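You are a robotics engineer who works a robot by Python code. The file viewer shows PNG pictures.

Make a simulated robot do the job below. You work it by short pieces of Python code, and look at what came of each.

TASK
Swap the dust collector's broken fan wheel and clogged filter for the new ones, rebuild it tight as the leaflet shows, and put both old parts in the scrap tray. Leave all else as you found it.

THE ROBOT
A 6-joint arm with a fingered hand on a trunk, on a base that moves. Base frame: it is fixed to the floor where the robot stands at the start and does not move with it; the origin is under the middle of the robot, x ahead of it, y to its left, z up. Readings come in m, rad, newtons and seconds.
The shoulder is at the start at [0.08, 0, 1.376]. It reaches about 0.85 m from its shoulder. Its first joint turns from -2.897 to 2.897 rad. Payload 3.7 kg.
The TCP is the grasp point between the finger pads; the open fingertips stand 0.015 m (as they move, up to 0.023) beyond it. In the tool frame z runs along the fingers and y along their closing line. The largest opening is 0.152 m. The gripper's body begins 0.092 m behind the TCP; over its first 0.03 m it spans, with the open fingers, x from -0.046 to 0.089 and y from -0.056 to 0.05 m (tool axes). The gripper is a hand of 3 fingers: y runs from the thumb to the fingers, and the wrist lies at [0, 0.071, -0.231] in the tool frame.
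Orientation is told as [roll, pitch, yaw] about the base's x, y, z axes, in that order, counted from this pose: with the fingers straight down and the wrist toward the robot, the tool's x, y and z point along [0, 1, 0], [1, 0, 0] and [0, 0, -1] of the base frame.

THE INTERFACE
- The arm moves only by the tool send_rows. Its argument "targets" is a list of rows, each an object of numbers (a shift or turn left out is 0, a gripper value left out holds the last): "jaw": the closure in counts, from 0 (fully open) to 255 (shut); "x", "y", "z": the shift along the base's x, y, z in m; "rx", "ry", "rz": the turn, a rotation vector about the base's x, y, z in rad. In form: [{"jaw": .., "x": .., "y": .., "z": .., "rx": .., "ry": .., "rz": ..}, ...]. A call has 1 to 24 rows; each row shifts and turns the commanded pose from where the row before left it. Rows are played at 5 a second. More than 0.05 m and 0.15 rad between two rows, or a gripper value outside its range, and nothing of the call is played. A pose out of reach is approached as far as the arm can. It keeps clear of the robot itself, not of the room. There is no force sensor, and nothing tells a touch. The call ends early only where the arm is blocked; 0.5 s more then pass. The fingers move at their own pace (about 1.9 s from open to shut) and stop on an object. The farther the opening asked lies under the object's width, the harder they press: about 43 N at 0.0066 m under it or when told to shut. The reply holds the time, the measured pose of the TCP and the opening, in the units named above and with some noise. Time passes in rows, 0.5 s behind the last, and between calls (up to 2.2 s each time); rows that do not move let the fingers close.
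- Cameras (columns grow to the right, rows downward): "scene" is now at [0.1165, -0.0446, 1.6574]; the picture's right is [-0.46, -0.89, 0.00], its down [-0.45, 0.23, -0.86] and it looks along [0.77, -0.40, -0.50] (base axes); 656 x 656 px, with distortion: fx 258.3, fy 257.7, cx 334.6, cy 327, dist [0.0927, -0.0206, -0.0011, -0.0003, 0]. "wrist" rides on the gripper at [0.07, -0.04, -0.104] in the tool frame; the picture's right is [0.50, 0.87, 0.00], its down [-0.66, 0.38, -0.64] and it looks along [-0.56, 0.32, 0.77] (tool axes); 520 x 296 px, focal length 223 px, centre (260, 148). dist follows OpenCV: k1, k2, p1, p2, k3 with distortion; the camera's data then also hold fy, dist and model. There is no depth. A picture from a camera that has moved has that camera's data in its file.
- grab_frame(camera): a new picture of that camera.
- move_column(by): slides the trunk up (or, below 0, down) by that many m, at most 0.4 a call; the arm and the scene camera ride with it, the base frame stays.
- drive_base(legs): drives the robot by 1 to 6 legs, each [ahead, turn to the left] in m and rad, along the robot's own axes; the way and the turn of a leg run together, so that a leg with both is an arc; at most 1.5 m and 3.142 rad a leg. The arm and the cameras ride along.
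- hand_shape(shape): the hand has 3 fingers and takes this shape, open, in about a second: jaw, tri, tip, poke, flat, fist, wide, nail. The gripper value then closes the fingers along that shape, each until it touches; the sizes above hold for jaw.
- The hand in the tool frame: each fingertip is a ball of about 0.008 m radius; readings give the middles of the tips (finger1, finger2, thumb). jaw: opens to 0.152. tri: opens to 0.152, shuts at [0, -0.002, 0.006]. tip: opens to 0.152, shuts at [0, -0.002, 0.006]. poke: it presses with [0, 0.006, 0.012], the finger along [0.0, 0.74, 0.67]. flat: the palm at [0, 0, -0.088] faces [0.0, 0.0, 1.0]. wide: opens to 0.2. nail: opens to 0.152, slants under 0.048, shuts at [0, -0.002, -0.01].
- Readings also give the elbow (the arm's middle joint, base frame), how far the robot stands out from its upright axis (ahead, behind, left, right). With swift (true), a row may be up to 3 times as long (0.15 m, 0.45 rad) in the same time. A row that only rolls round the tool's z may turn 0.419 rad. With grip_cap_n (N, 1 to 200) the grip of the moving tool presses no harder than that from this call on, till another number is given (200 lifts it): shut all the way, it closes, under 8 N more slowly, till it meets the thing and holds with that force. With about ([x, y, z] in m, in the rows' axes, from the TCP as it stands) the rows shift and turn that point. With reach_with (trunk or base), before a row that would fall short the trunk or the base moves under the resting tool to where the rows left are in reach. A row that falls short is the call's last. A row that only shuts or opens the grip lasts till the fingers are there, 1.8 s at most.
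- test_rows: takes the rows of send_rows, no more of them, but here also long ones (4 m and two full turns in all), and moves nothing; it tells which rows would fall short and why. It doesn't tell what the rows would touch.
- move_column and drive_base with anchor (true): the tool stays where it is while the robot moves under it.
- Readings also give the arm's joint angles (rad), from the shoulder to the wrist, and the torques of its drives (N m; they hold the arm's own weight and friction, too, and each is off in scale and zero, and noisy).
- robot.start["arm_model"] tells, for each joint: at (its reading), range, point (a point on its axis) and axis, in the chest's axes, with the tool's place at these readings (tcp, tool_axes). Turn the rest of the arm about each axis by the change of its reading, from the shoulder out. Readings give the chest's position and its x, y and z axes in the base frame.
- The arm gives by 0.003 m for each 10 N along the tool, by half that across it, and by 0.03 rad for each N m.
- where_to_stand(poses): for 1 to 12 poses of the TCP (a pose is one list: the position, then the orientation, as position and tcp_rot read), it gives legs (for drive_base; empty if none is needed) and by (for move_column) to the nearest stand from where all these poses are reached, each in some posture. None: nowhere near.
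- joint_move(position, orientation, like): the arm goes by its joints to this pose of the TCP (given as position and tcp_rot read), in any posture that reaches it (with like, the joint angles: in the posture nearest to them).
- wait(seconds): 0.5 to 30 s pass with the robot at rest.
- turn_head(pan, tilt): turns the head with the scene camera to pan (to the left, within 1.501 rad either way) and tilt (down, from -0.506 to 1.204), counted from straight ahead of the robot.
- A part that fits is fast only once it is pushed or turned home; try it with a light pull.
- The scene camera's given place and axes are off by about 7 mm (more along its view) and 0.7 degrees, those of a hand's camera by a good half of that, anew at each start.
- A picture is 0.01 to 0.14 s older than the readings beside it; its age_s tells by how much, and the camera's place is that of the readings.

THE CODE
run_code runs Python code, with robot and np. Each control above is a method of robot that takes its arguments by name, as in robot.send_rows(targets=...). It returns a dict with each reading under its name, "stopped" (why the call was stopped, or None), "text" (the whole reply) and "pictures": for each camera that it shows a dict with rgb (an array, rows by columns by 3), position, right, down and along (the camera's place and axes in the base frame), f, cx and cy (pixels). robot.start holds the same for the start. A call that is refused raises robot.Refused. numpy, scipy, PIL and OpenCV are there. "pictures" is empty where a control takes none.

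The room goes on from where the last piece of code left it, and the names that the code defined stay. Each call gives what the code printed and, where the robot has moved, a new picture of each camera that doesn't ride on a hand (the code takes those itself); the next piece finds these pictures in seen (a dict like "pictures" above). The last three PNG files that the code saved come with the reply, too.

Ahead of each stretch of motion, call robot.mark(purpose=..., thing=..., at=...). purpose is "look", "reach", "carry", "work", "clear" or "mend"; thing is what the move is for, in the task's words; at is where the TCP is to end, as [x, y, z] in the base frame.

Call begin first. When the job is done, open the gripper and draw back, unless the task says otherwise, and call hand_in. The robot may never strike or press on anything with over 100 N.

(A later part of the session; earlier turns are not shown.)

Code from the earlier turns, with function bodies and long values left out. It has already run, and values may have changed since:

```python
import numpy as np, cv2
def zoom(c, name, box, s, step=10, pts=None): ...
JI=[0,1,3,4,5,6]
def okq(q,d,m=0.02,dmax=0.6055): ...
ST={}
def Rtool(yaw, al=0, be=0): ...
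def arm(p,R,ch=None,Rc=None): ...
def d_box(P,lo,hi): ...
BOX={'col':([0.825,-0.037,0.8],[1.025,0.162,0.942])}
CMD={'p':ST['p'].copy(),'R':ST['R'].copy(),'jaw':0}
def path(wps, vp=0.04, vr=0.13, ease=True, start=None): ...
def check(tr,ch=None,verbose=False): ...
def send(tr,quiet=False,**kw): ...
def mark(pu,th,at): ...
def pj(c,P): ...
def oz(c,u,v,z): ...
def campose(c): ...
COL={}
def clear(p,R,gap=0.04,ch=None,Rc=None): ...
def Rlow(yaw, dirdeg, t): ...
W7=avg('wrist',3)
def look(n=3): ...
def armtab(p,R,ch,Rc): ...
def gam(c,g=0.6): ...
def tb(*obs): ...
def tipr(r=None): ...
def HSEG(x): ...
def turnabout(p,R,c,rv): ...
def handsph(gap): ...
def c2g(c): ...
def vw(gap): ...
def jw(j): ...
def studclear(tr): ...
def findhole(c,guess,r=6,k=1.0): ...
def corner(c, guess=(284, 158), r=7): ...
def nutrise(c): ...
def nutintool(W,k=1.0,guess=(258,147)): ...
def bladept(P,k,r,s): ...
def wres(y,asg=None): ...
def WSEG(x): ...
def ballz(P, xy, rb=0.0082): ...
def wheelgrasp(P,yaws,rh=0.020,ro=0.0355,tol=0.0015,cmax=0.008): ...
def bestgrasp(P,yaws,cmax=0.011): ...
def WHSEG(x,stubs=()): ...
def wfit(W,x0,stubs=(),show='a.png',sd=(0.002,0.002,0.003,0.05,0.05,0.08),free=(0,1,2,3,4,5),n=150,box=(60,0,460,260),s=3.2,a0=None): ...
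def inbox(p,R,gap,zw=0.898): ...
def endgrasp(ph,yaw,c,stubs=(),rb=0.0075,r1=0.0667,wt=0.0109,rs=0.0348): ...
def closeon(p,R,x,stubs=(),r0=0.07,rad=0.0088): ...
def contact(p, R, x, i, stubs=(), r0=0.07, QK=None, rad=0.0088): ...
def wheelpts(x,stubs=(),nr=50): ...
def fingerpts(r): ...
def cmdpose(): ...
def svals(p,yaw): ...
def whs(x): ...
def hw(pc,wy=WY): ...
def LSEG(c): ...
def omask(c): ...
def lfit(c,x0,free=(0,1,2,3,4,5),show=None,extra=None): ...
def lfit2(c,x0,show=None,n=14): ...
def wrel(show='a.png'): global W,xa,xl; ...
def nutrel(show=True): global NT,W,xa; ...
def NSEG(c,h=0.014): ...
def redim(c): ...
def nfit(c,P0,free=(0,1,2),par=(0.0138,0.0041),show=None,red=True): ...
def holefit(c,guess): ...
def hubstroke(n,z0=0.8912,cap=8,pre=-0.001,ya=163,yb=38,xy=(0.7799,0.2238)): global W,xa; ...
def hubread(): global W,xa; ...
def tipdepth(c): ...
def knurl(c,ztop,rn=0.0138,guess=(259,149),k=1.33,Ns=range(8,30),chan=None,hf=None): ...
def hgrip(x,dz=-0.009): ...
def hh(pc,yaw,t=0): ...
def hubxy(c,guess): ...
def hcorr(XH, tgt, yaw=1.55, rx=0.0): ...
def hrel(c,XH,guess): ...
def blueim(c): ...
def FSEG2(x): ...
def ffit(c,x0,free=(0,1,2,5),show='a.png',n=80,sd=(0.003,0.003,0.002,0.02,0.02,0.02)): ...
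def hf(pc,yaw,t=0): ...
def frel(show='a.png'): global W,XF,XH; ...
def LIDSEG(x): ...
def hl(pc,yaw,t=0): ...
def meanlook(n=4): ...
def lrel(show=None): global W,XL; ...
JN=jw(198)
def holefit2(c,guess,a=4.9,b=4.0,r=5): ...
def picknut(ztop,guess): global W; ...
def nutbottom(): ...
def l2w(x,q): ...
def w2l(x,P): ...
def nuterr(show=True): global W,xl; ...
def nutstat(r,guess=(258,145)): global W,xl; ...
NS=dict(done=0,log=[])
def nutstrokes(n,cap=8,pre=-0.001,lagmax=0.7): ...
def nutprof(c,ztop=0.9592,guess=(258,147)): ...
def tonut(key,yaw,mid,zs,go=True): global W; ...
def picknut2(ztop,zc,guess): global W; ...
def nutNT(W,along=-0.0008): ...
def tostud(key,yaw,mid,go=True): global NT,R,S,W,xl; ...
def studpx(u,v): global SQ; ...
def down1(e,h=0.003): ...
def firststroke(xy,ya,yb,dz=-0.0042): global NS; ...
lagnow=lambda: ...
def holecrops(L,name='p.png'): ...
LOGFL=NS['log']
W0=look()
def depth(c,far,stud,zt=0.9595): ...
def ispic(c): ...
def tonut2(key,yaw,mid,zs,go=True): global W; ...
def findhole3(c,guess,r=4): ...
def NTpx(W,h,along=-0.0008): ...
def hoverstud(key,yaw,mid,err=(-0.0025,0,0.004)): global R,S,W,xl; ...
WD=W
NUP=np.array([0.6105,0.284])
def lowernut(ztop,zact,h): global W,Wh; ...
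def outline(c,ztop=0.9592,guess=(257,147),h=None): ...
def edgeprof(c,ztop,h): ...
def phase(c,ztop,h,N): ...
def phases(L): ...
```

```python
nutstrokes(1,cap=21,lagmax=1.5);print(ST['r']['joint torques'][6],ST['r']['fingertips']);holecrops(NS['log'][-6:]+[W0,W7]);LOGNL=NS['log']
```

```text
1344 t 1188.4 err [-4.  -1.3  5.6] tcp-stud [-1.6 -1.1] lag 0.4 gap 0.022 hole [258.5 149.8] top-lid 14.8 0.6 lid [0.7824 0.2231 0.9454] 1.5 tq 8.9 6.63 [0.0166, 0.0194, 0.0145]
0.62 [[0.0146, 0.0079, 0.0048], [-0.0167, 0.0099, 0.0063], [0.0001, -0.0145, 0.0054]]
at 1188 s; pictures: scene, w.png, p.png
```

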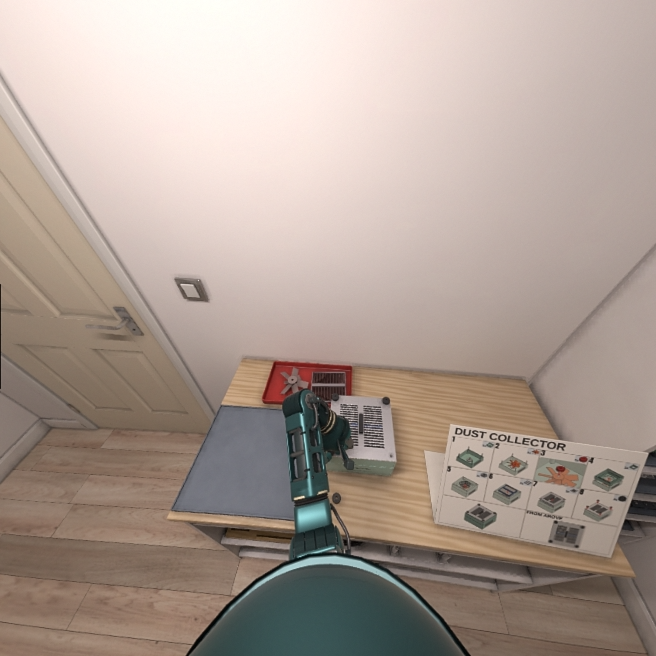

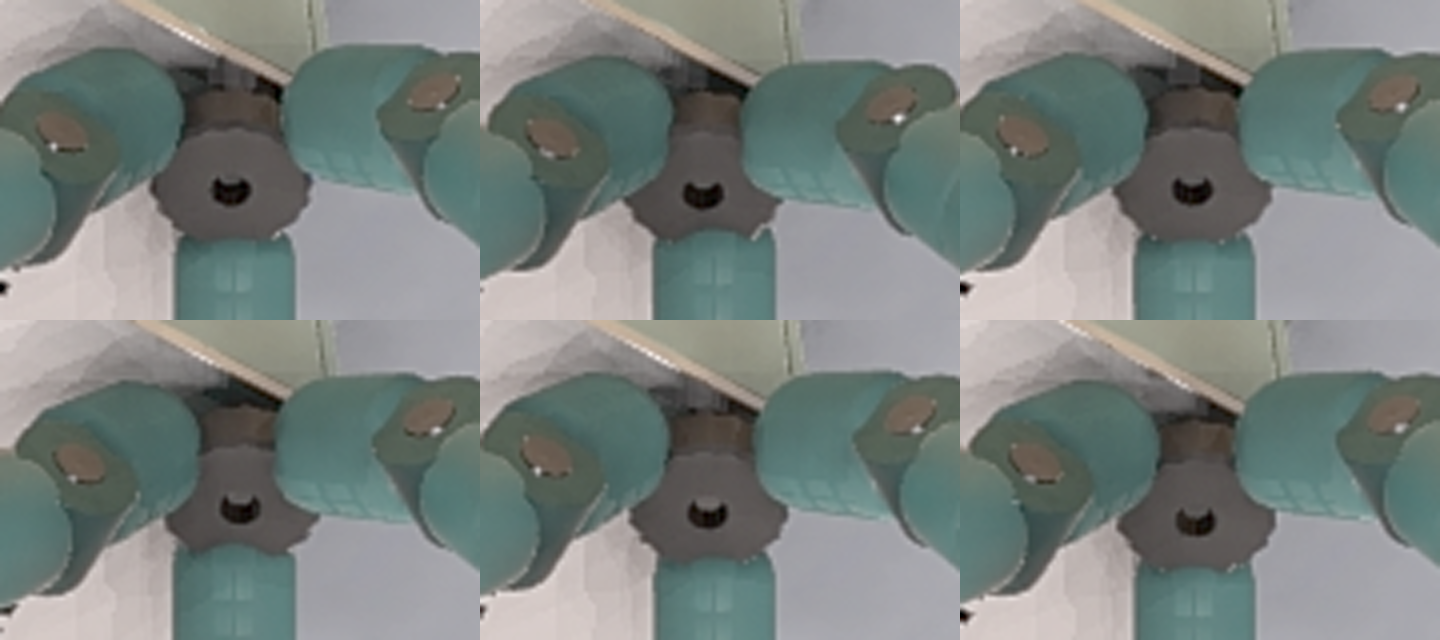

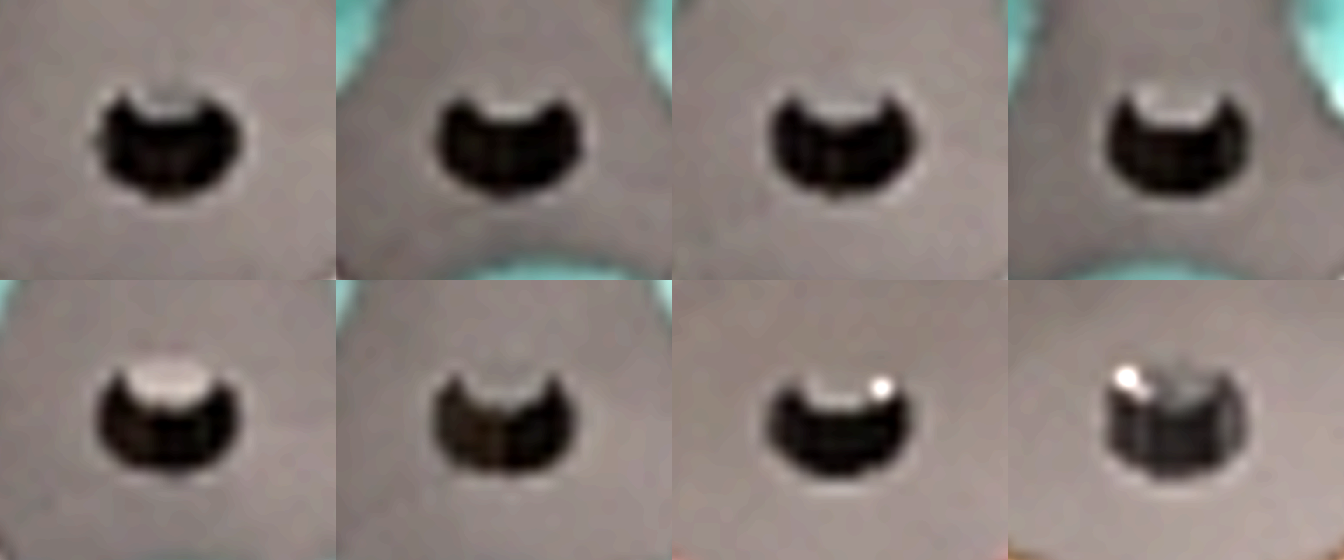

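```python
COL['c']=np.array([0.782,0.223]);COL['yaw']=np.radians(1.4);CC=COL['c'].copy();CY=COL['yaw']
JF=vw(0.008);YF=143;dF=np.array([np.cos(np.radians(YF+120)),np.sin(np.radians(YF+120)),0])
def sweep(nut,zt=0.830,err=np.zeros(3)):
    rt=0.012;off=0.5*rt+np.sqrt(0.0200**2-(0.866*rt)**2);p0=np.r_[nut[:2],zt+0.007]-dF*off
    return [(p0+dF*s+[0,0,h]-err,Rtool(YF),JF) for s,h in ((-0.011,0.0085),(0.003,0.0088),(0.02,0.0158),(0.04,0.0243),(0.055,0.0255),(0.075,0.026))]
sw=sweep(NUP);print([np.round(w[0],3) for w in sw]);check(sw,verbose=True)
p0=CMD['p'].copy();R0=CMD['R'].copy();ph=sw[0][0]+[0.002,0,0.028]
t1=[(p0,R0,JN)];t2=path([(p0+[0,0,0.028],R0,JN),([0.645,0.312,1.0],Rtool(120),JN),([0.61,0.316,0.96],Rtool(YF),JF),(ph,Rtool(YF),JF)],vp=0.035,start=t1[0]);check(t1+t2,verbose=True)
```

```text
[array([0.615, 0.318, 0.845]), array([0.613, 0.304, 0.846]), array([0.611, 0.287, 0.853]), array([0.608, 0.267, 0.861]), array([0.607, 0.252, 0.862]), array([0.604, 0.232, 0.863])]
0 [0.615 0.318 0.845] [-0.33 -0.16  1.65 -0.64 -1.16 -1.96] 0.4652 {'armleaf': 0.338, 'handleaf': 0.206, 'wall': 0.433, 'table': -0.004, 'col': 0.016, 'armcol': 0.13, 'tN': 0.225, 'tF': 0.413, 'tR': 0.226, 'tL': 0.34}
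1 [0.613 0.304 0.846] [-0.27 -0.18  1.66 -0.62 -1.13 -2.01] 0.4617 {'armleaf': 0.326, 'handleaf': 0.193, 'wall': 0.435, 'table': -0.004, 'col': 0.018, 'armcol': 0.129, 'tN': 0.226, 'tF': 0.415, 'tR': 0.227, 'tL': 0.35}
2 [0.611 0.287 0.853] [-0.2  -0.2   1.71 -0.6  -1.11 -2.08] 0.4523 {'armleaf': 0.313, 'handleaf': 0.177, 'wall': 0.437, 'table': 0.003, 'col': 0.021, 'armcol': 0.133, 'tN': 0.229, 'tF': 0.417, 'tR': 0.229, 'tL': 0.364}
3 [0.608 0.267 0.861] [-0.12 -0.22  1.76 -0.55 -1.09 -2.18] 0.4417 {'armleaf': 0.298, 'handleaf': 0.16, 'wall': 0.44, 'table': 0.012, 'col': 0.024, 'armcol': 0.141, 'tN': 0.234, 'tF': 0.421, 'tR': 0.234, 'tL': 0.38}
4 [0.607 0.252 0.862] [-0.05 -0.24  1.78 -0.52 -1.05 -2.25] 0.4388 {'armleaf': 0.286, 'handleaf': 0.147, 'wall': 0.441, 'table': 0.013, 'col': 0.026, 'armcol': 0.143, 'tN': 0.237, 'tF': 0.424, 'tR': 0.237, 'tL': 0.392}
5 [0.604 0.232 0.863] [ 0.04 -0.25  1.79 -0.48 -1.01 -2.34] 0.4367 {'armleaf': 0.27, 'handleaf': 0.129, 'wall': 0.444, 'table': 0.014, 'col': 0.029, 'armcol': 0.146, 'tN': 0.243, 'tF': 0.428, 'tR': 0.243, 'tL': 0.409}
rows 6 bad [] d 0.437..0.465 maxdq 0.10 {'armleaf': (0.27, 5), 'handleaf': (0.129, 5), 'wall': (0.433, 0), 'table': (-0.004, 0), 'col': (0.016, 0), 'armcol': (0.129, 1), 'tN': (0.225, 0), 'tF': (0.413, 0), 'tR': (0.226, 0), 'tL': (0.34, 0)}
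0 [0.695 0.308 0.956] [-0.24  0.22  1.62 -0.73 -1.94 -1.56] 0.4707 {'armleaf': 0.335, 'handleaf': 0.235, 'wall': 0.346, 'table': 0.106, 'col': -0.005, 'armcol': 0.174, 'tN': 0.178, 'tF': 0.35, 'tR': 0.19, 'tL': 0.312}
1 [0.695 0.308 0.975] [-0.24  0.23  1.68 -0.75 -1.99 -1.61] 0.459 {'armleaf': 0.337, 'handleaf': 0.235, 'wall': 0.346, 'table': 0.126, 'col': 0.015, 'armcol': 0.186, 'tN': 0.19, 'tF': 0.357, 'tR': 0.201, 'tL': 0.319}
2 [0.693 0.308 0.989] [-0.25  0.22  1.75 -0.76 -1.99 -1.7 ] 0.4453 {'armleaf': 0.34, 'handleaf': 0.236, 'wall': 0.35, 'table': 0.139, 'col': 0.028, 'armcol': 0.194, 'tN': 0.202, 'tF': 0.365, 'tR': 0.213, 'tL': 0.324}
3 [0.682 0.309 0.994] [-0.26  0.17  1.84 -0.76 -1.95 -1.81] 0.4268 {'armleaf': 0.346, 'handleaf': 0.238, 'wall': 0.365, 'table': 0.145, 'col': 0.034, 'armcol': 0.203, 'tN': 0.216, 'tF': 0.38, 'tR': 0.228, 'tL': 0.33}
4 [0.666 0.31  0.998] [-0.28  0.11  1.93 -0.75 -1.91 -1.91] 0.4063 {'armleaf': 0.352, 'handleaf': 0.241, 'wall': 0.382, 'table': 0.149, 'col': 0.038, 'armcol': 0.213, 'tN': 0.233, 'tF': 0.4, 'tR': 0.243, 'tL': 0.338}
5 [0.651 0.312 1.   ] [-0.3   0.05  2.01 -0.73 -1.87 -1.99] 0.3875 {'armleaf': 0.359, 'handleaf': 0.239, 'wall': 0.397, 'table': 0.15, 'col': 0.043, 'armcol': 0.223, 'tN': 0.25, 'tF': 0.419, 'tR': 0.254, 'tL': 0.347}
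6 [0.638 0.313 0.998] [-0.31 -0.    2.07 -0.7  -1.81 -2.07] 0.3733 {'armleaf': 0.364, 'handleaf': 0.237, 'wall': 0.41, 'table': 0.149, 'col': 0.046, 'armcol': 0.232, 'tN': 0.26, 'tF': 0.43, 'tR': 0.26, 'tL': 0.355}
7 [0.624 0.314 0.989] [-0.32 -0.07  2.11 -0.66 -1.73 -2.12] 0.3647 {'armleaf': 0.368, 'handleaf': 0.234, 'wall': 0.424, 'table': 0.14, 'col': 0.048, 'armcol': 0.236, 'tN': 0.265, 'tF': 0.438, 'tR': 0.266, 'tL': 0.364}
8 [0.613 0.315 0.974] [-0.33 -0.14  2.12 -0.62 -1.62 -2.17] 0.3634 {'armleaf': 0.368, 'handleaf': 0.23, 'wall': 0.435, 'table': 0.125, 'col': 0.046, 'armcol': 0.232, 'tN': 0.268, 'tF': 0.443, 'tR': 0.27, 'tL': 0.371}
9 [0.61  0.316 0.956] [-0.33 -0.18  2.08 -0.58 -1.51 -2.21] 0.3712 {'armleaf': 0.364, 'handleaf': 0.224, 'wall': 0.438, 'table': 0.107, 'col': 0.039, 'armcol': 0.219, 'tN': 0.263, 'tF': 0.438, 'tR': 0.266, 'tL': 0.369}
10 [0.611 0.317 0.93 ] [-0.33 -0.19  1.99 -0.59 -1.42 -2.15] 0.3928 {'armleaf': 0.358, 'handleaf': 0.219, 'wall': 0.437, 'table': 0.08, 'col': 0.029, 'armcol': 0.197, 'tN': 0.252, 'tF': 0.43, 'tR': 0.253, 'tL': 0.359}
11 [0.614 0.318 0.894] [-0.33 -0.18  1.85 -0.6  -1.31 -2.07] 0.424 {'armleaf': 0.349, 'handleaf': 0.212, 'wall': 0.434, 'table': 0.044, 'col': 0.017, 'armcol': 0.166, 'tN': 0.236, 'tF': 0.42, 'tR': 0.237, 'tL': 0.348}
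12 [0.617 0.318 0.874] [-0.32 -0.17  1.76 -0.61 -1.24 -2.03] 0.4424 {'armleaf': 0.344, 'handleaf': 0.209, 'wall': 0.431, 'table': 0.024, 'col': 0.014, 'armcol': 0.149, 'tN': 0.228, 'tF': 0.414, 'tR': 0.229, 'tL': 0.341}
rows 13 bad [] d 0.363..0.471 maxdq 0.14 {'armleaf': (0.335, 0), 'handleaf': (0.209, 12), 'wall': (0.346, 0), 'table': (0.024, 12), 'col': (-0.005, 0), 'armcol': (0.149, 12), 'tN': (0.178, 0), 'tF': (0.35, 0), 'tR': (0.19, 0), 'tL': (0.312, 0)}
at 1188 s; pictures: none, as the robot has not moved
```

```python
er=np.array([-0.002,0,0.0042])
t2=path([(p0+[0,0,0.032],Rtool(102),JN),([0.645,0.312,0.997],Rtool(124),JN),([0.611,0.316,0.955],Rtool(YF),JF),(ph-er-[0.002,0,0],Rtool(YF),JF)],vp=0.035,start=t1[0])
if not check(t1+t2):
    mark('clear','tightened lid nut',p0+[0,0,0.03]);send(t1,quiet=True,grip_cap_n=8)
    mark('mend','fallen lid nut, to be tipped right way up',sw[0][0]);send(t2);W=look();WU=W;print(tipr(),ST['r']['fingertips'])
    g=pj(W,np.array([np.r_[NUP,0.8435],np.r_[NUP,0.84]]));print(g);zoom(gam(W),'w.png',(215,45,305,135),12,5,pts=g)
```

```text
rows 12 bad [] d 0.366..0.471 maxdq 0.14 {'armleaf': (0.335, 0), 'handleaf': (0.209, 11), 'wall': (0.346, 0), 'table': (0.02, 11), 'col': (-0.005, 0), 'armcol': (0.145, 11), 'tN': (0.178, 0), 'tF': (0.35, 0), 'tR': (0.19, 0), 'tL': (0.312, 0)}
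t 1192.3 p [0.6126 0.3176 0.8737] err mm [-4.  -0.2  4.4] fk-cam [-0.9  1.4 -0.4] deg [-0.2 -0.  -0.1] gap 0.0125 tq [-1.5, 2.75, -1.62, 6.59, -0.7, 0.35, 0.1]
[[0.0105, 0.0049], [0.0116, 0.0052], [0.0128, 0.0046]] [[0.0088, 0.0058, 0.0049], [-0.0101, 0.0058, 0.0052], [-0.0008, -0.0128, 0.0046]]
[[254.68980491  76.66764268]
 [254.7807115   74.49572785]]
at 1192 s; pictures: scene, w.png
```

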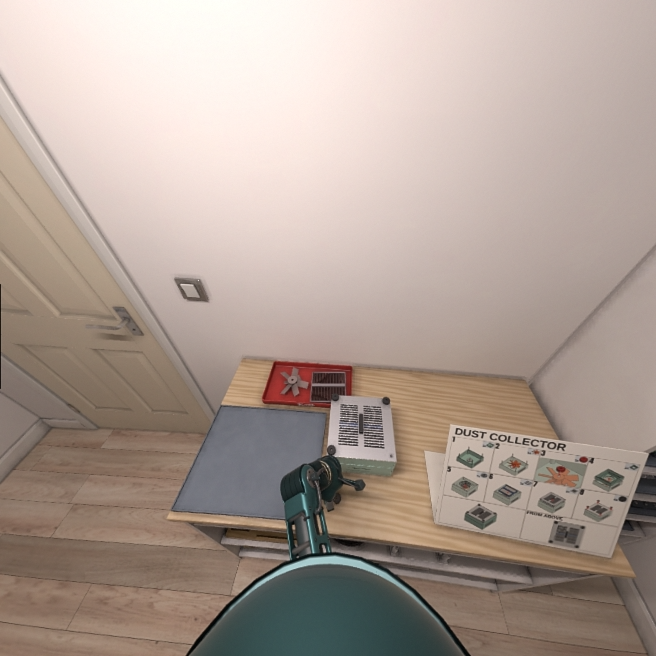

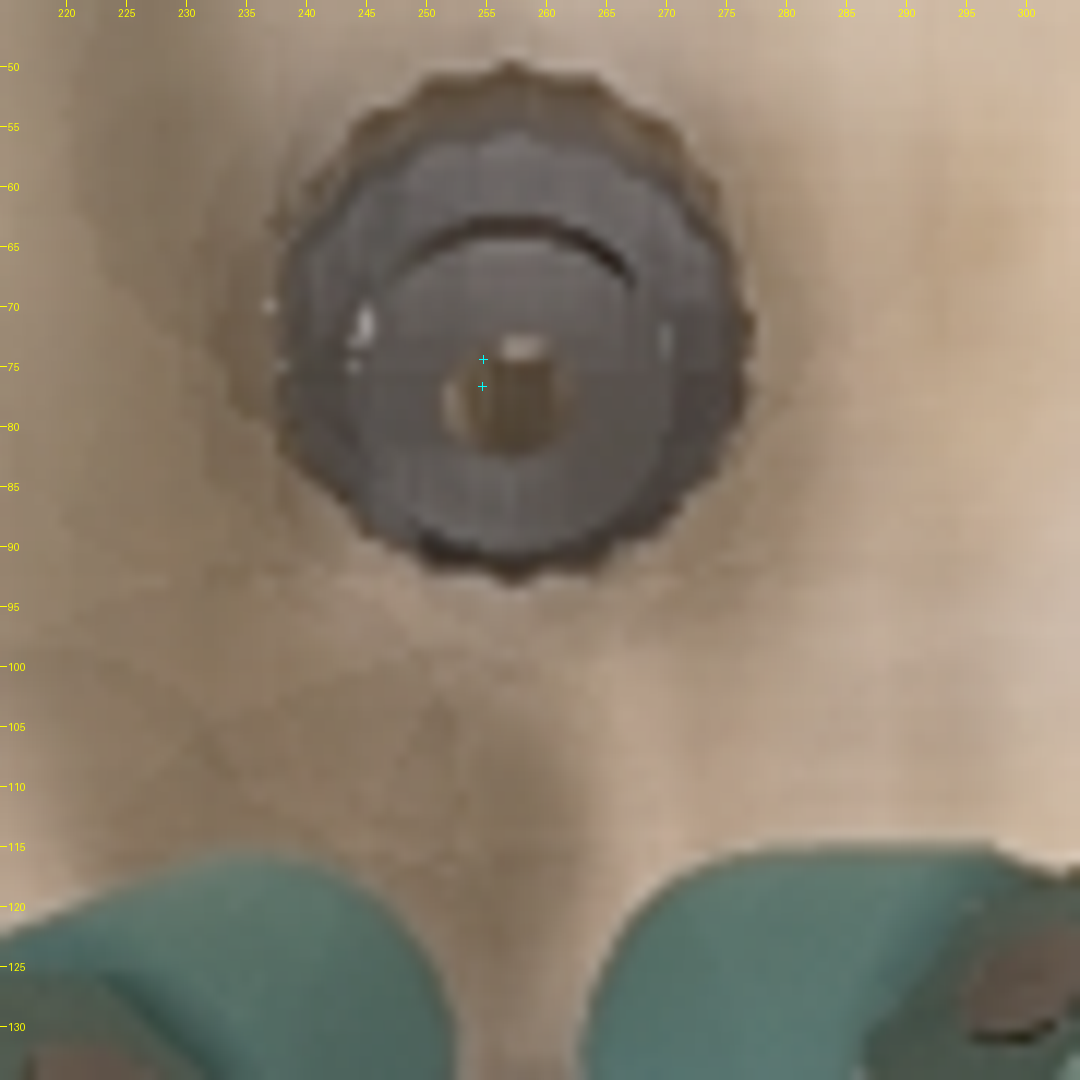

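```python
print(tb((WD,326.3,71.2),(W,257.1,77.6)));P=oz(W,257.1,77.6,0.8437);print(P,np.linalg.norm(oz(W,237.5,74.5,0.8397)-oz(W,277.1,74.5,0.8397)),np.linalg.norm(oz(Wh,241.0,124,0.8437)-oz(Wh,274.2,124,0.8437)))
print(ST['pm'],ST['p'],ST['pf'],ST['pr'])
```

```text
(array([0.60917742, 0.28497974, 0.84264246]), [array([-0. ,  0.1]), array([-0.1, -0.2])])
[0.60906486 0.28469989 0.8437    ] 0.025369098797945713 0.025067807652997414
[0.61261794 0.31758779 0.87371366] [0.61366979 0.31712365 0.87366772] [0.6127766  0.31853717 0.87326668] [0.6106435  0.31591056 0.8749    ]
at 1192 s; pictures: none, as the robot has not moved
```

```python
NUP=np.array([0.6091,0.2848]);er=np.array([-0.0032,0,0.0042]);sw=sweep(NUP,0.828,er)
tr=path([(sw[0][0]+[0,0,0.01],sw[0][1],JF),sw[0]],vp=0.012)
if not check(tr):
    send(tr);W=look();WU2=W;g=pj(W,np.array([np.r_[NUP,0.8435]]));print(g,tipr());zoom(gam(W),'w.png',(205,65,315,160),10,5,pts=g)
```

```text
rows 4 bad [] d 0.450..0.471 maxdq 0.04 {'armleaf': (0.337, 3), 'handleaf': (0.206, 3), 'wall': (0.431, 0), 'table': (-0.01, 3), 'col': (0.014, 0), 'armcol': (0.125, 3), 'tN': (0.222, 3), 'tF': (0.411, 2), 'tR': (0.224, 2), 'tL': (0.337, 3)}
t 1193.6 p [0.6142 0.3179 0.8454] err mm [-2.2 -0.7  6.1] fk-cam [-1.7  1.2  0.2] deg [-0.  -0.2 -0.1] gap 0.008 tq [-2.08, 2.48, -1.46, 5.12, -0.08, 0.5, 0.16]
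[[259.5321803   98.14805282]] [[0.0112, 0.0063], [0.0088, 0.0048], [0.0115, 0.0067]]
at 1194 s; pictures: scene, w.png
```

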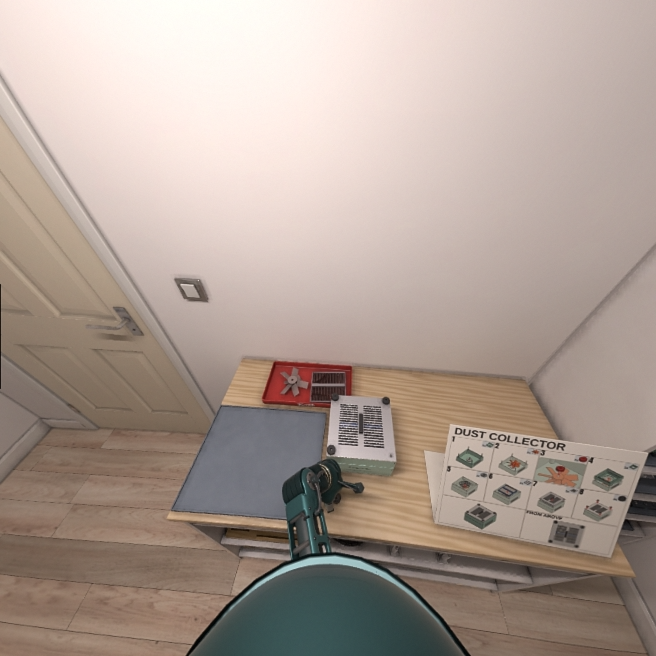

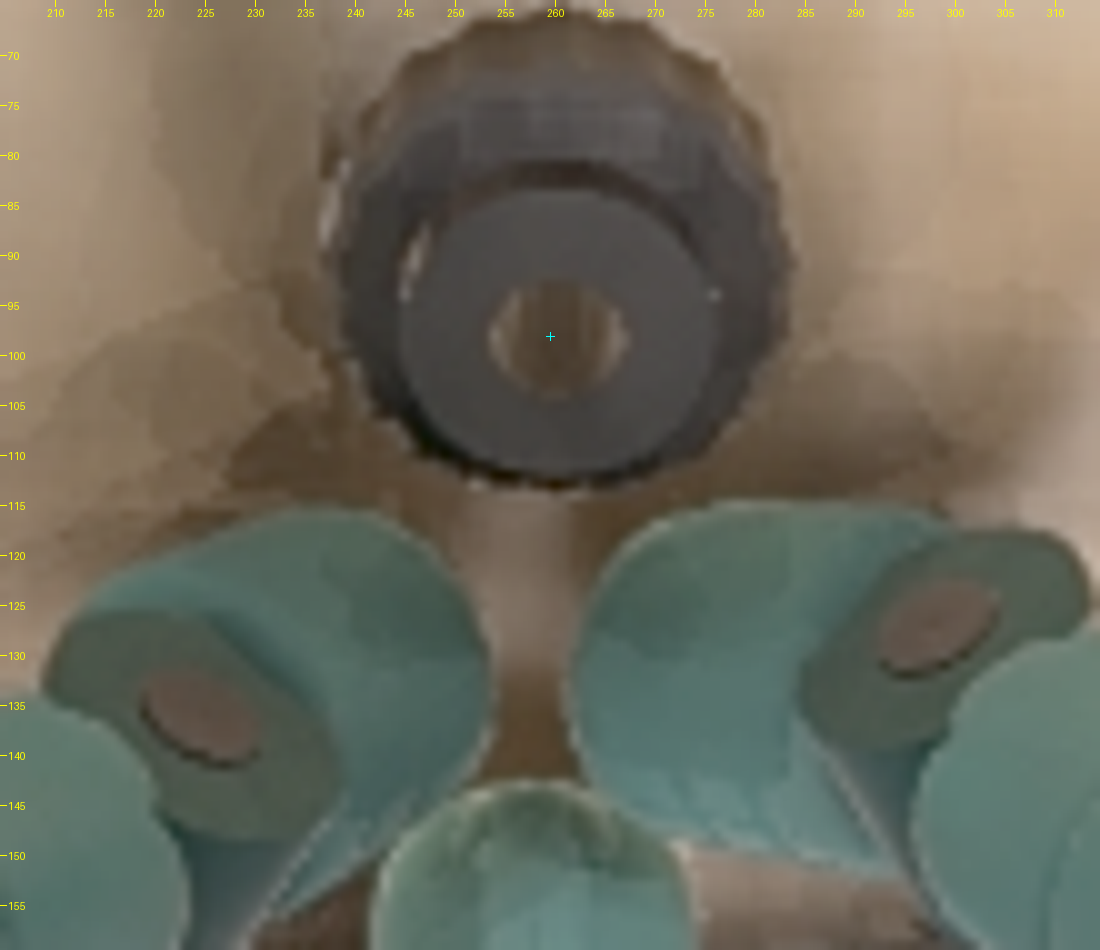

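```python
right=CMD['R']@[0.5,0.866,0];pS=CMD['p']+right*0.001;Rs=CMD['R'].copy();zc0=0.8455-0.0044
wp=[(np.r_[(pS+dF*(s+0.011))[:2],zc0+h-0.008],Rs,JF) for s,h in ((-0.007,0.008),(0.003,0.0084),(0.02,0.0156),(0.037,0.0226),(0.05,0.0236),(0.074,0.0245))]
tr=path(wp,vp=0.0052)
if not check(tr):
    mark('mend','fallen lid nut, tipped right way up',tr[-1][0]);send(tr);W=look();zoom(gam(W),'w.png',(150,0,370,200),5,10)
```

```text
rows 19 bad [] d 0.443..0.470 maxdq 0.02 {'armleaf': (0.269, 18), 'handleaf': (0.129, 18), 'wall': (0.432, 0), 'table': (-0.009, 0), 'col': (0.015, 0), 'armcol': (0.126, 0), 'tN': (0.223, 0), 'tF': (0.412, 0), 'tR': (0.225, 0), 'tL': (0.339, 0)}
t 1197.7 p [0.6028 0.234  0.8616] err mm [-2.3 -0.4  4. ] fk-cam [-0.9 -0.5 -0.7] deg [-0.2 -0.  -0.1] gap 0.0077 tq [-1.5, 1.58, -1.69, 6.82, -0.49, 0.57, 0.01]
at 1198 s; pictures: scene, w.png
```

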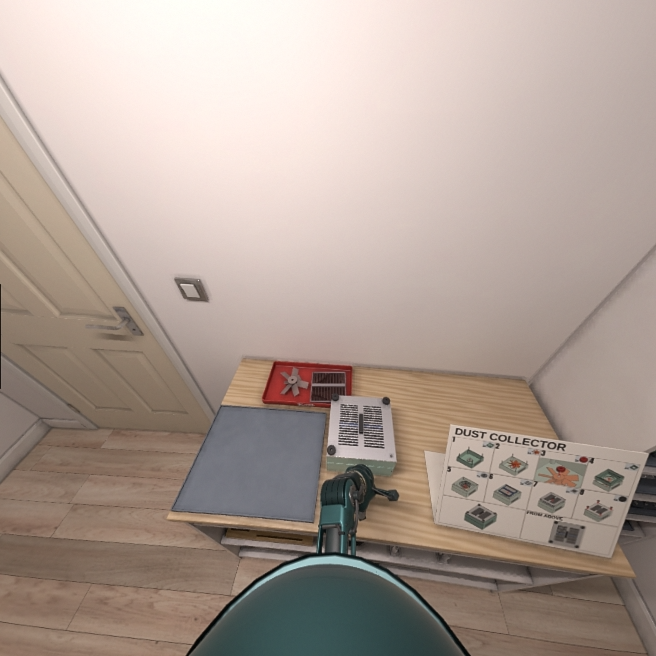

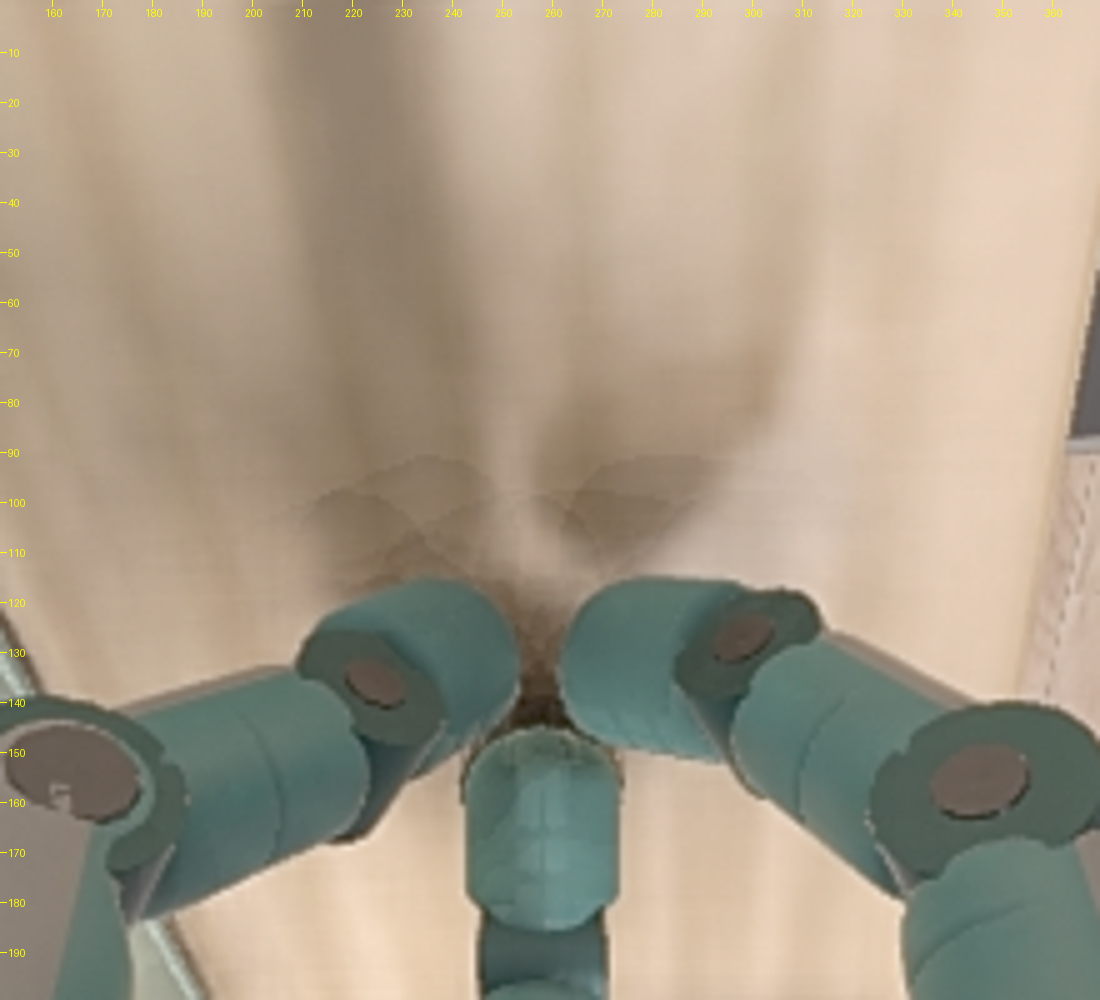

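```python
Pn=oz(W,258,157,0.841);print(Pn)
tr=path([(CMD['p']+[0,0.004,0.012],Rs,JF),(np.r_[Pn[:2]+[0.0025,0],0.874],Rs,JN)],vp=0.012)
if not check(tr):
    mark('mend','fallen lid nut',tr[-1][0]);send(tr);W=look();zoom(gam(W),'w.png',(200,70,320,180),9,10)
```

```text
[0.60605933 0.25951467 0.841     ]
rows 4 bad [] d 0.429..0.436 maxdq 0.05 {'armleaf': (0.272, 0), 'handleaf': (0.132, 0), 'wall': (0.435, 3), 'table': (0.015, 0), 'col': (0.016, 3), 'armcol': (0.146, 0), 'tN': (0.231, 3), 'tF': (0.416, 3), 'tR': (0.231, 3), 'tL': (0.38, 3)}
t 1199.0 p [0.6054 0.26   0.8785] err mm [-3.2  0.5  4.5] fk-cam [-0.5 -0.3 -0.2] deg [-0.2  0.  -0.1] gap 0.0325 tq [-1.81, 2.61, -1.58, 6.47, -0.49, 0.39, 0.04]
at 1199 s; pictures: scene, w.png
```

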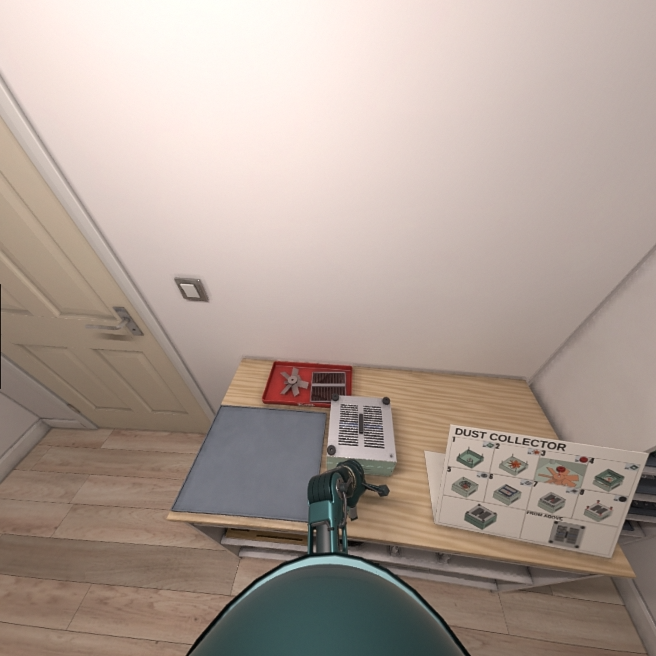

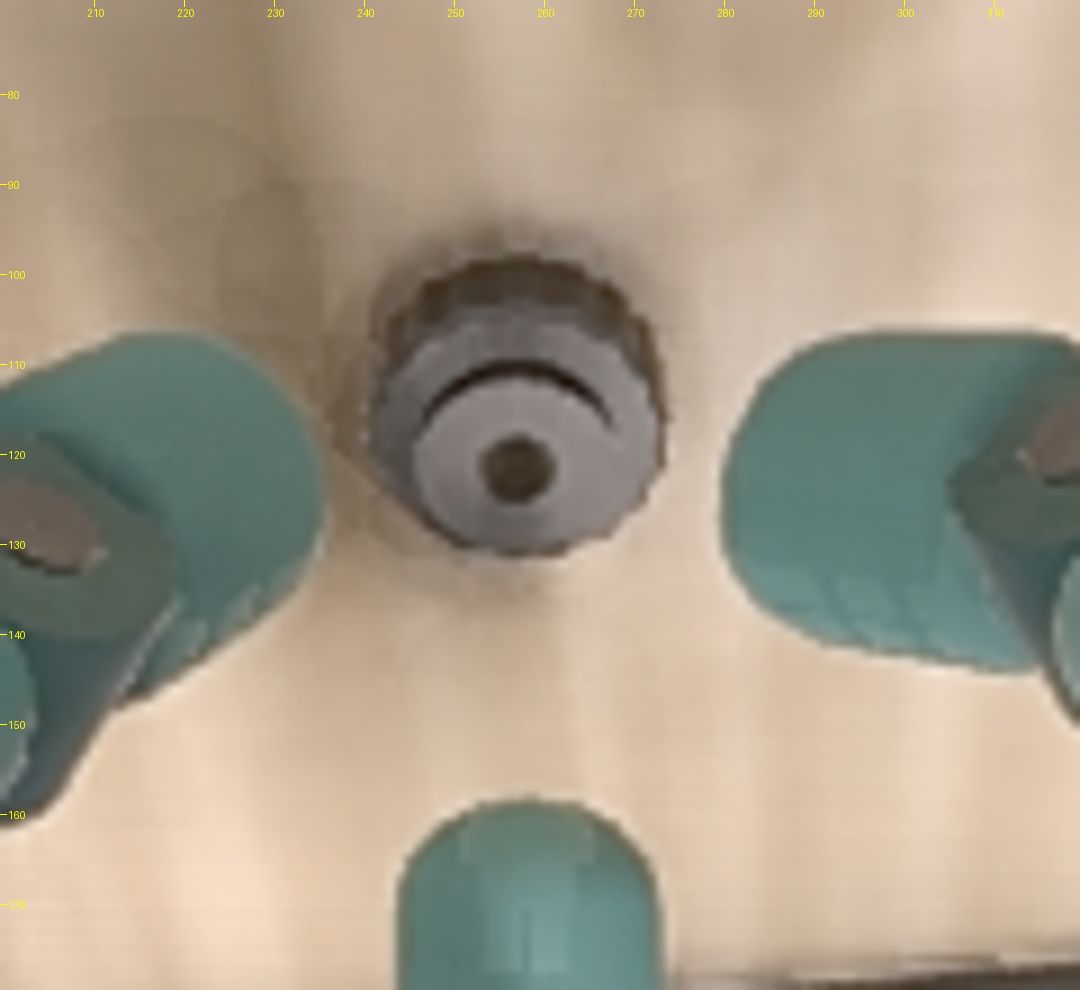

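```python
NUP=oz(W,257.0,121.6,0.8445)[:2];print(NUP);WU3=W
BOX['mat']=([0.548,0.345,0.83],[0.867,0.74,0.838])
def vpose(pair,vd,t,c,rv=0.0108):
    # pair offset (0: f1+f2, 120: f1+thumb, 240: thumb+f2); V toward vd; t>0: V side low; c: middle of the pinch
    yaw=vd-pair;R=Rlow(yaw,vd,t);vt=Rtool(yaw).T@[np.cos(np.radians(vd)),np.sin(np.radians(vd)),0]
    return np.array(c)-R@(vt*rv+[0,0,0.006]),R
for pair in (0,120,240):
    for vd in range(40,330,10):
        row=[]
        for cz in (1.476,1.40,1.32):
            ch=np.r_[ST['ch'][:2],cz];ok=[]
            for t in range(-40,66,5):
                p,Rr=vpose(pair,vd,t,np.r_[NUP,0.842]);q,d,o=clear(p,Rr,0.028,ch)
                if okq(q,d,0.02,0.602) and min(v for k,v in o.items() if k not in('table','mat'))>0.006 and armtab(p,Rr,ch,ST['Rc'])>0.005: ok.append(t)
            row.append((min(ok),max(ok),len(ok)==(max(ok)-min(ok))//5+1) if ok else None)
        if any(r_ and r_[1]-r_[0]>=60 for r_ in row): print(pair,vd,row)
```

```text
[0.60645279 0.26220104]
0 80 [(-40, 35, True), (-40, 0, True), None]
0 90 [(-40, 40, True), (-40, 20, True), None]
0 100 [(-40, 45, True), (-40, 35, True), (-20, 10, True)]
0 110 [(-20, 50, True), (-20, 45, True), (-20, 45, True)]
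0 120 [(-10, 55, True), (-10, 60, True), (-10, 60, True)]
0 130 [(-10, 55, True), (-10, 65, True), (-10, 65, True)]
0 140 [(-5, 60, True), (-5, 65, True), (-5, 65, True)]
0 150 [(0, 65, True), (0, 65, True), (0, 65, True)]
0 160 [(5, 65, True), (5, 65, True), (5, 65, True)]
120 210 [(5, 65, True), (5, 65, True), (15, 65, True)]
120 220 [(-5, 60, True), (-5, 65, True), (5, 65, True)]
120 230 [(-5, 55, True), (-5, 65, True), (-5, 65, True)]
120 240 [(-10, 50, True), (-10, 65, True), (-10, 65, True)]
120 250 [(-15, 45, True), (-15, 60, True), (-15, 65, True)]
120 260 [(-40, 65, False), (-40, 50, True), (-40, 65, True)]
120 270 [(-40, 65, False), (-40, 35, True), (-40, 65, True)]
120 280 [(-40, 60, False), (-40, 20, True), (-40, 55, True)]
120 290 [(-40, 25, False), (-40, 5, True), (-40, 0, True)]
at 1199 s; pictures: none, as the robot has not moved
```

```python
def handsph3(rs):
    H=handsph(2*(rs[0]-0.008));H[12:18]=handsph(2*(rs[2]-0.008))[12:18];return H
TABLE=([0.535,-0.45,0.79],[1.1,0.745,0.8315])
def tabclear(p,Rr,rs=(0.024,0.024,0.024)):
    H=handsph3(rs);P=H[:,:3]@Rr.T+p;d=d_box(P,*TABLE)-H[:,3];d2=d_box(P,*BOX['mat'])-H[:,3];return round(float(d.min())*1e3,1),int(d.argmin()),round(float(d2.min())*1e3,1)
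def armbody(p,Rr,ch):
    q,d,S_,E,E2,Wp=arm(p,Rr,ch);t=np.linspace(0,1,8)[:,None];A=np.vstack([E2+(Wp-E2)*t]);return round(float(np.linalg.norm(A[:,:2]-ch[:2],axis=1).min()),3),np.round(E,2).tolist(),np.round(Wp,2).tolist()
for vd in (130,140,150,160):
    for cz in (1.476,1.40,1.32):
        ch=np.r_[ST['ch'][:2],cz]
        for t in (0,40,70,77):
            h=0.0122*np.sin(np.radians(t))+0.0083*np.cos(np.radians(t));p,Rr=vpose(0,vd,t,np.r_[NUP,0.8315+h]);q,d,o=clear(p,Rr,0.028,ch)
            print(vd,cz,t,okq(q,d,0.02,0.602),np.round(q[JI],2),round(d,3),'col %.3f'%o['col'],tabclear(p,Rr),armbody(p,Rr,ch))
print({k:v for k,v in ST['r'].items() if 'stand' in k or 'out' in k or 'elbow' in k})
```

```text
130 1.476 0 True [-0.11 -0.17  1.65 -0.64 -1.16 -1.95] 0.464 col 0.020 (-0.2, 0, 43.8) (0.054, [0.31, 0.27, 1.13], [0.57, 0.31, 1.08])
130 1.476 40 True [-0.73 -0.16  1.28 -1.38 -1.57 -1.12] 0.527 col 0.046 (4.9, 6, 26.4) (0.059, [0.32, 0.26, 1.13], [0.48, 0.41, 0.99])
130 1.476 70 False [-0.95  0.23  0.24 -1.47 -2.01 -0.5 ] 0.641 col 0.048 (-0.6, 2, 2.9) (0.143, [0.4, 0.37, 1.15], [0.45, 0.45, 0.87])
130 1.476 77 False [-0.95  0.22  0.24 -1.53 -2.12 -0.51] 0.67 col 0.047 (-4.2, 4, -1.1) (0.139, [0.39, 0.36, 1.15], [0.45, 0.45, 0.84])
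130 1.4 0 True [-0.11 -0.19  1.96 -0.59 -1.4  -2.13] 0.4 col 0.020 (-0.2, 0, 43.8) (0.059, [0.31, 0.27, 1.06], [0.57, 0.31, 1.08])
130 1.4 40 True [-0.73 -0.26  1.68 -1.39 -1.62 -1.41] 0.458 col 0.046 (4.9, 6, 26.4) (0.053, [0.3, 0.24, 1.06], [0.48, 0.41, 0.99])
130 1.4 70 False [-0.95 -0.03  0.95 -1.69 -2.01 -0.99] 0.57 col 0.048 (-0.6, 2, 2.9) (0.081, [0.35, 0.29, 1.06], [0.45, 0.45, 0.87])
130 1.4 77 False [-0.95  0.1   0.59 -1.67 -2.11 -0.79] 0.598 col 0.047 (-4.2, 4, -1.1) (0.111, [0.37, 0.33, 1.06], [0.45, 0.45, 0.84])
130 1.32 0 True [-0.11 -0.13  2.22 -0.58 -1.66 -2.3 ] 0.338 col 0.020 (-0.2, 0, 43.8) (0.087, [0.33, 0.27, 0.98], [0.57, 0.31, 1.08])
130 1.32 40 True [-0.73 -0.29  2.01 -1.41 -1.67 -1.71] 0.388 col 0.046 (4.9, 6, 26.4) (0.053, [0.29, 0.23, 0.98], [0.48, 0.41, 0.99])
130 1.32 70 True [-0.95 -0.19  1.48 -1.84 -1.94 -1.39] 0.496 col 0.048 (-0.6, 2, 2.9) (0.065, [0.32, 0.25, 0.98], [0.45, 0.45, 0.87])
130 1.32 77 False [-0.95 -0.15  1.31 -1.92 -2.01 -1.31] 0.524 col 0.047 (-4.2, 4, -1.1) (0.067, [0.33, 0.26, 0.98], [0.45, 0.45, 0.84])
140 1.476 0 True [-0.08 -0.19  1.68 -0.58 -1.04 -2.14] 0.459 col 0.013 (-0.2, 0, 40.8) (0.046, [0.3, 0.27, 1.13], [0.56, 0.3, 1.08])
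140 1.476 40 True [-0.73 -0.25  1.36 -1.46 -1.41 -1.12] 0.515 col 0.042 (4.9, 6, 26.2) (0.054, [0.3, 0.24, 1.14], [0.45, 0.39, 0.99])
140 1.476 70 False [-1.    0.17  0.24 -1.56 -1.96 -0.43] 0.629 col 0.053 (-0.6, 2, 3.4) (0.123, [0.38, 0.35, 1.15], [0.42, 0.42, 0.87])
140 1.476 77 False [-1.    0.16  0.24 -1.6  -2.07 -0.44] 0.658 col 0.053 (-4.2, 4, -0.4) (0.119, [0.38, 0.35, 1.14], [0.42, 0.42, 0.84])
140 1.4 0 True [-0.08 -0.21  1.98 -0.51 -1.29 -2.3 ] 0.395 col 0.013 (-0.2, 0, 40.8) (0.05, [0.3, 0.27, 1.06], [0.56, 0.3, 1.08])
140 1.4 40 True [-0.73 -0.35  1.75 -1.41 -1.45 -1.42] 0.444 col 0.042 (4.9, 6, 26.2) (0.054, [0.28, 0.21, 1.07], [0.45, 0.39, 0.99])
140 1.4 70 True [-1.   -0.15  1.07 -1.76 -1.91 -0.98] 0.556 col 0.053 (-0.6, 2, 3.4) (0.067, [0.33, 0.26, 1.06], [0.42, 0.42, 0.87])
140 1.4 77 False [-1.   -0.05  0.78 -1.78 -2.03 -0.83] 0.585 col 0.053 (-4.2, 4, -0.4) (0.076, [0.35, 0.29, 1.06], [0.42, 0.42, 0.84])
140 1.32 0 True [-0.08 -0.16  2.24 -0.49 -1.57 -2.45] 0.333 col 0.013 (-0.2, 0, 40.8) (0.079, [0.32, 0.27, 0.98], [0.56, 0.3, 1.08])
140 1.32 40 True [-0.73 -0.39  2.08 -1.39 -1.5  -1.71] 0.371 col 0.042 (4.9, 6, 26.2) (0.053, [0.27, 0.2, 0.99], [0.45, 0.39, 0.99])
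140 1.32 70 True [-1.   -0.31  1.57 -1.86 -1.83 -1.33] 0.48 col 0.053 (-0.6, 2, 3.4) (0.067, [0.3, 0.21, 0.98], [0.42, 0.42, 0.87])
140 1.32 77 True [-1.   -0.26  1.4  -1.95 -1.91 -1.25] 0.509 col 0.053 (-4.2, 4, -0.4) (0.068, [0.31, 0.23, 0.98], [0.42, 0.42, 0.84])
150 1.476 0 True [-0.04 -0.21  1.69 -0.48 -0.94 -2.35] 0.456 col 0.007 (-0.2, 0, 38.8) (0.039, [0.3, 0.27, 1.13], [0.55, 0.29, 1.08])
150 1.476 40 True [-0.68 -0.34  1.42 -1.56 -1.21 -1.11] 0.505 col 0.039 (4.9, 6, 27.0) (0.051, [0.28, 0.22, 1.14], [0.43, 0.36, 0.99])
150 1.476 70 False [-1.03  0.1   0.24 -1.67 -1.91 -0.36] 0.619 col 0.056 (-0.6, 2, 5.7) (0.104, [0.37, 0.33, 1.14], [0.4, 0.38, 0.87])
150 1.476 77 False [-1.04  0.09  0.24 -1.7  -2.03 -0.37] 0.648 col 0.056 (-4.2, 10, 3.2) (0.101, [0.37, 0.33, 1.14], [0.4, 0.38, 0.84])
150 1.4 0 True [-0.04 -0.23  2.   -0.41 -1.2  -2.49] 0.391 col 0.007 (-0.2, 0, 38.8) (0.043, [0.29, 0.27, 1.06], [0.55, 0.29, 1.08])
150 1.4 40 True [-0.68 -0.45  1.81 -1.46 -1.23 -1.41] 0.433 col 0.039 (4.9, 6, 27.0) (0.052, [0.25, 0.2, 1.08], [0.43, 0.36, 0.99])
150 1.4 70 True [-1.03 -0.27  1.16 -1.83 -1.81 -0.93] 0.544 col 0.056 (-0.6, 2, 5.7) (0.069, [0.31, 0.22, 1.06], [0.4, 0.38, 0.87])
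150 1.4 77 True [-1.04 -0.17  0.91 -1.88 -1.94 -0.8 ] 0.574 col 0.056 (-4.2, 10, 3.2) (0.069, [0.32, 0.25, 1.06], [0.4, 0.38, 0.84])
150 1.32 0 True [-0.04 -0.18  2.26 -0.38 -1.49 -2.62] 0.328 col 0.007 (-0.2, 0, 38.8) (0.072, [0.31, 0.27, 0.98], [0.55, 0.29, 1.08])
150 1.32 40 True [-0.68 -0.49  2.14 -1.36 -1.27 -1.71] 0.357 col 0.039 (4.9, 6, 27.0) (0.051, [0.24, 0.19, 1.0], [0.43, 0.36, 0.99])
150 1.32 70 True [-1.03 -0.42  1.64 -1.89 -1.71 -1.24] 0.467 col 0.056 (-0.6, 2, 5.7) (0.069, [0.28, 0.18, 0.99], [0.4, 0.38, 0.87])
150 1.32 77 True [-1.04 -0.37  1.48 -1.99 -1.81 -1.16] 0.496 col 0.056 (-4.2, 10, 3.2) (0.069, [0.29, 0.19, 0.99], [0.4, 0.38, 0.84])
160 1.476 0 True [-0.   -0.23  1.71 -0.34 -0.85 -2.6 ] 0.454 col 0.002 (-0.2, 0, 37.8) (0.034, [0.29, 0.27, 1.14], [0.55, 0.28, 1.08])
160 1.476 40 True [-0.55 -0.42  1.46 -1.74 -0.94 -1.05] 0.498 col 0.037 (4.9, 0, 28.8) (0.043, [0.25, 0.21, 1.15], [0.42, 0.33, 0.99])
160 1.476 70 False [-0.99  0.04  0.24 -1.84 -1.86 -0.28] 0.611 col 0.056 (-0.6, 2, 9.8) (0.088, [0.36, 0.31, 1.14], [0.38, 0.35, 0.87])
160 1.476 77 False [-1.01  0.03  0.24 -1.86 -1.98 -0.28] 0.641 col 0.059 (-4.2, 4, 8.1) (0.086, [0.36, 0.31, 1.14], [0.38, 0.35, 0.84])
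160 1.4 0 True [-0.   -0.25  2.01 -0.28 -1.12 -2.71] 0.388 col 0.002 (-0.2, 0, 37.8) (0.038, [0.29, 0.27, 1.06], [0.55, 0.28, 1.08])
160 1.4 40 True [-0.55 -0.53  1.85 -1.54 -0.92 -1.38] 0.424 col 0.037 (4.9, 0, 28.8) (0.043, [0.22, 0.19, 1.09], [0.42, 0.33, 0.99])
160 1.4 70 True [-0.99 -0.37  1.22 -1.95 -1.67 -0.84] 0.536 col 0.056 (-0.6, 2, 9.8) (0.068, [0.29, 0.2, 1.07], [0.38, 0.35, 0.87])
160 1.4 77 True [-1.01 -0.28  0.98 -2.   -1.82 -0.72] 0.566 col 0.059 (-4.2, 4, 8.1) (0.068, [0.31, 0.22, 1.06], [0.38, 0.35, 0.84])
160 1.32 0 True [-0.   -0.19  2.28 -0.25 -1.43 -2.8 ] 0.325 col 0.002 (-0.2, 0, 37.8) (0.067, [0.31, 0.27, 0.98], [0.55, 0.28, 1.08])
160 1.32 40 True [-0.55 -0.59  2.19 -1.34 -0.96 -1.73] 0.347 col 0.037 (4.9, 0, 28.8) (0.045, [0.2, 0.18, 1.02], [0.42, 0.33, 0.99])
160 1.32 70 True [-0.99 -0.53  1.69 -1.96 -1.55 -1.12] 0.457 col 0.056 (-0.6, 2, 9.8) (0.068, [0.26, 0.15, 1.01], [0.38, 0.35, 0.87])
160 1.32 77 True [-1.01 -0.48  1.53 -2.06 -1.67 -1.03] 0.487 col 0.059 (-4.2, 4, 8.1) (0.068, [0.27, 0.16, 1.0], [0.38, 0.35, 0.84])
{'elbow': [0.3477, 0.1828, 1.1378], "joints allow a turn about the tool's z of": [1.396, -0.524], 'stands out': [0.408, 0.268, 0.304, 0.304]}
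at 1199 s; pictures: none, as the robot has not moved
```

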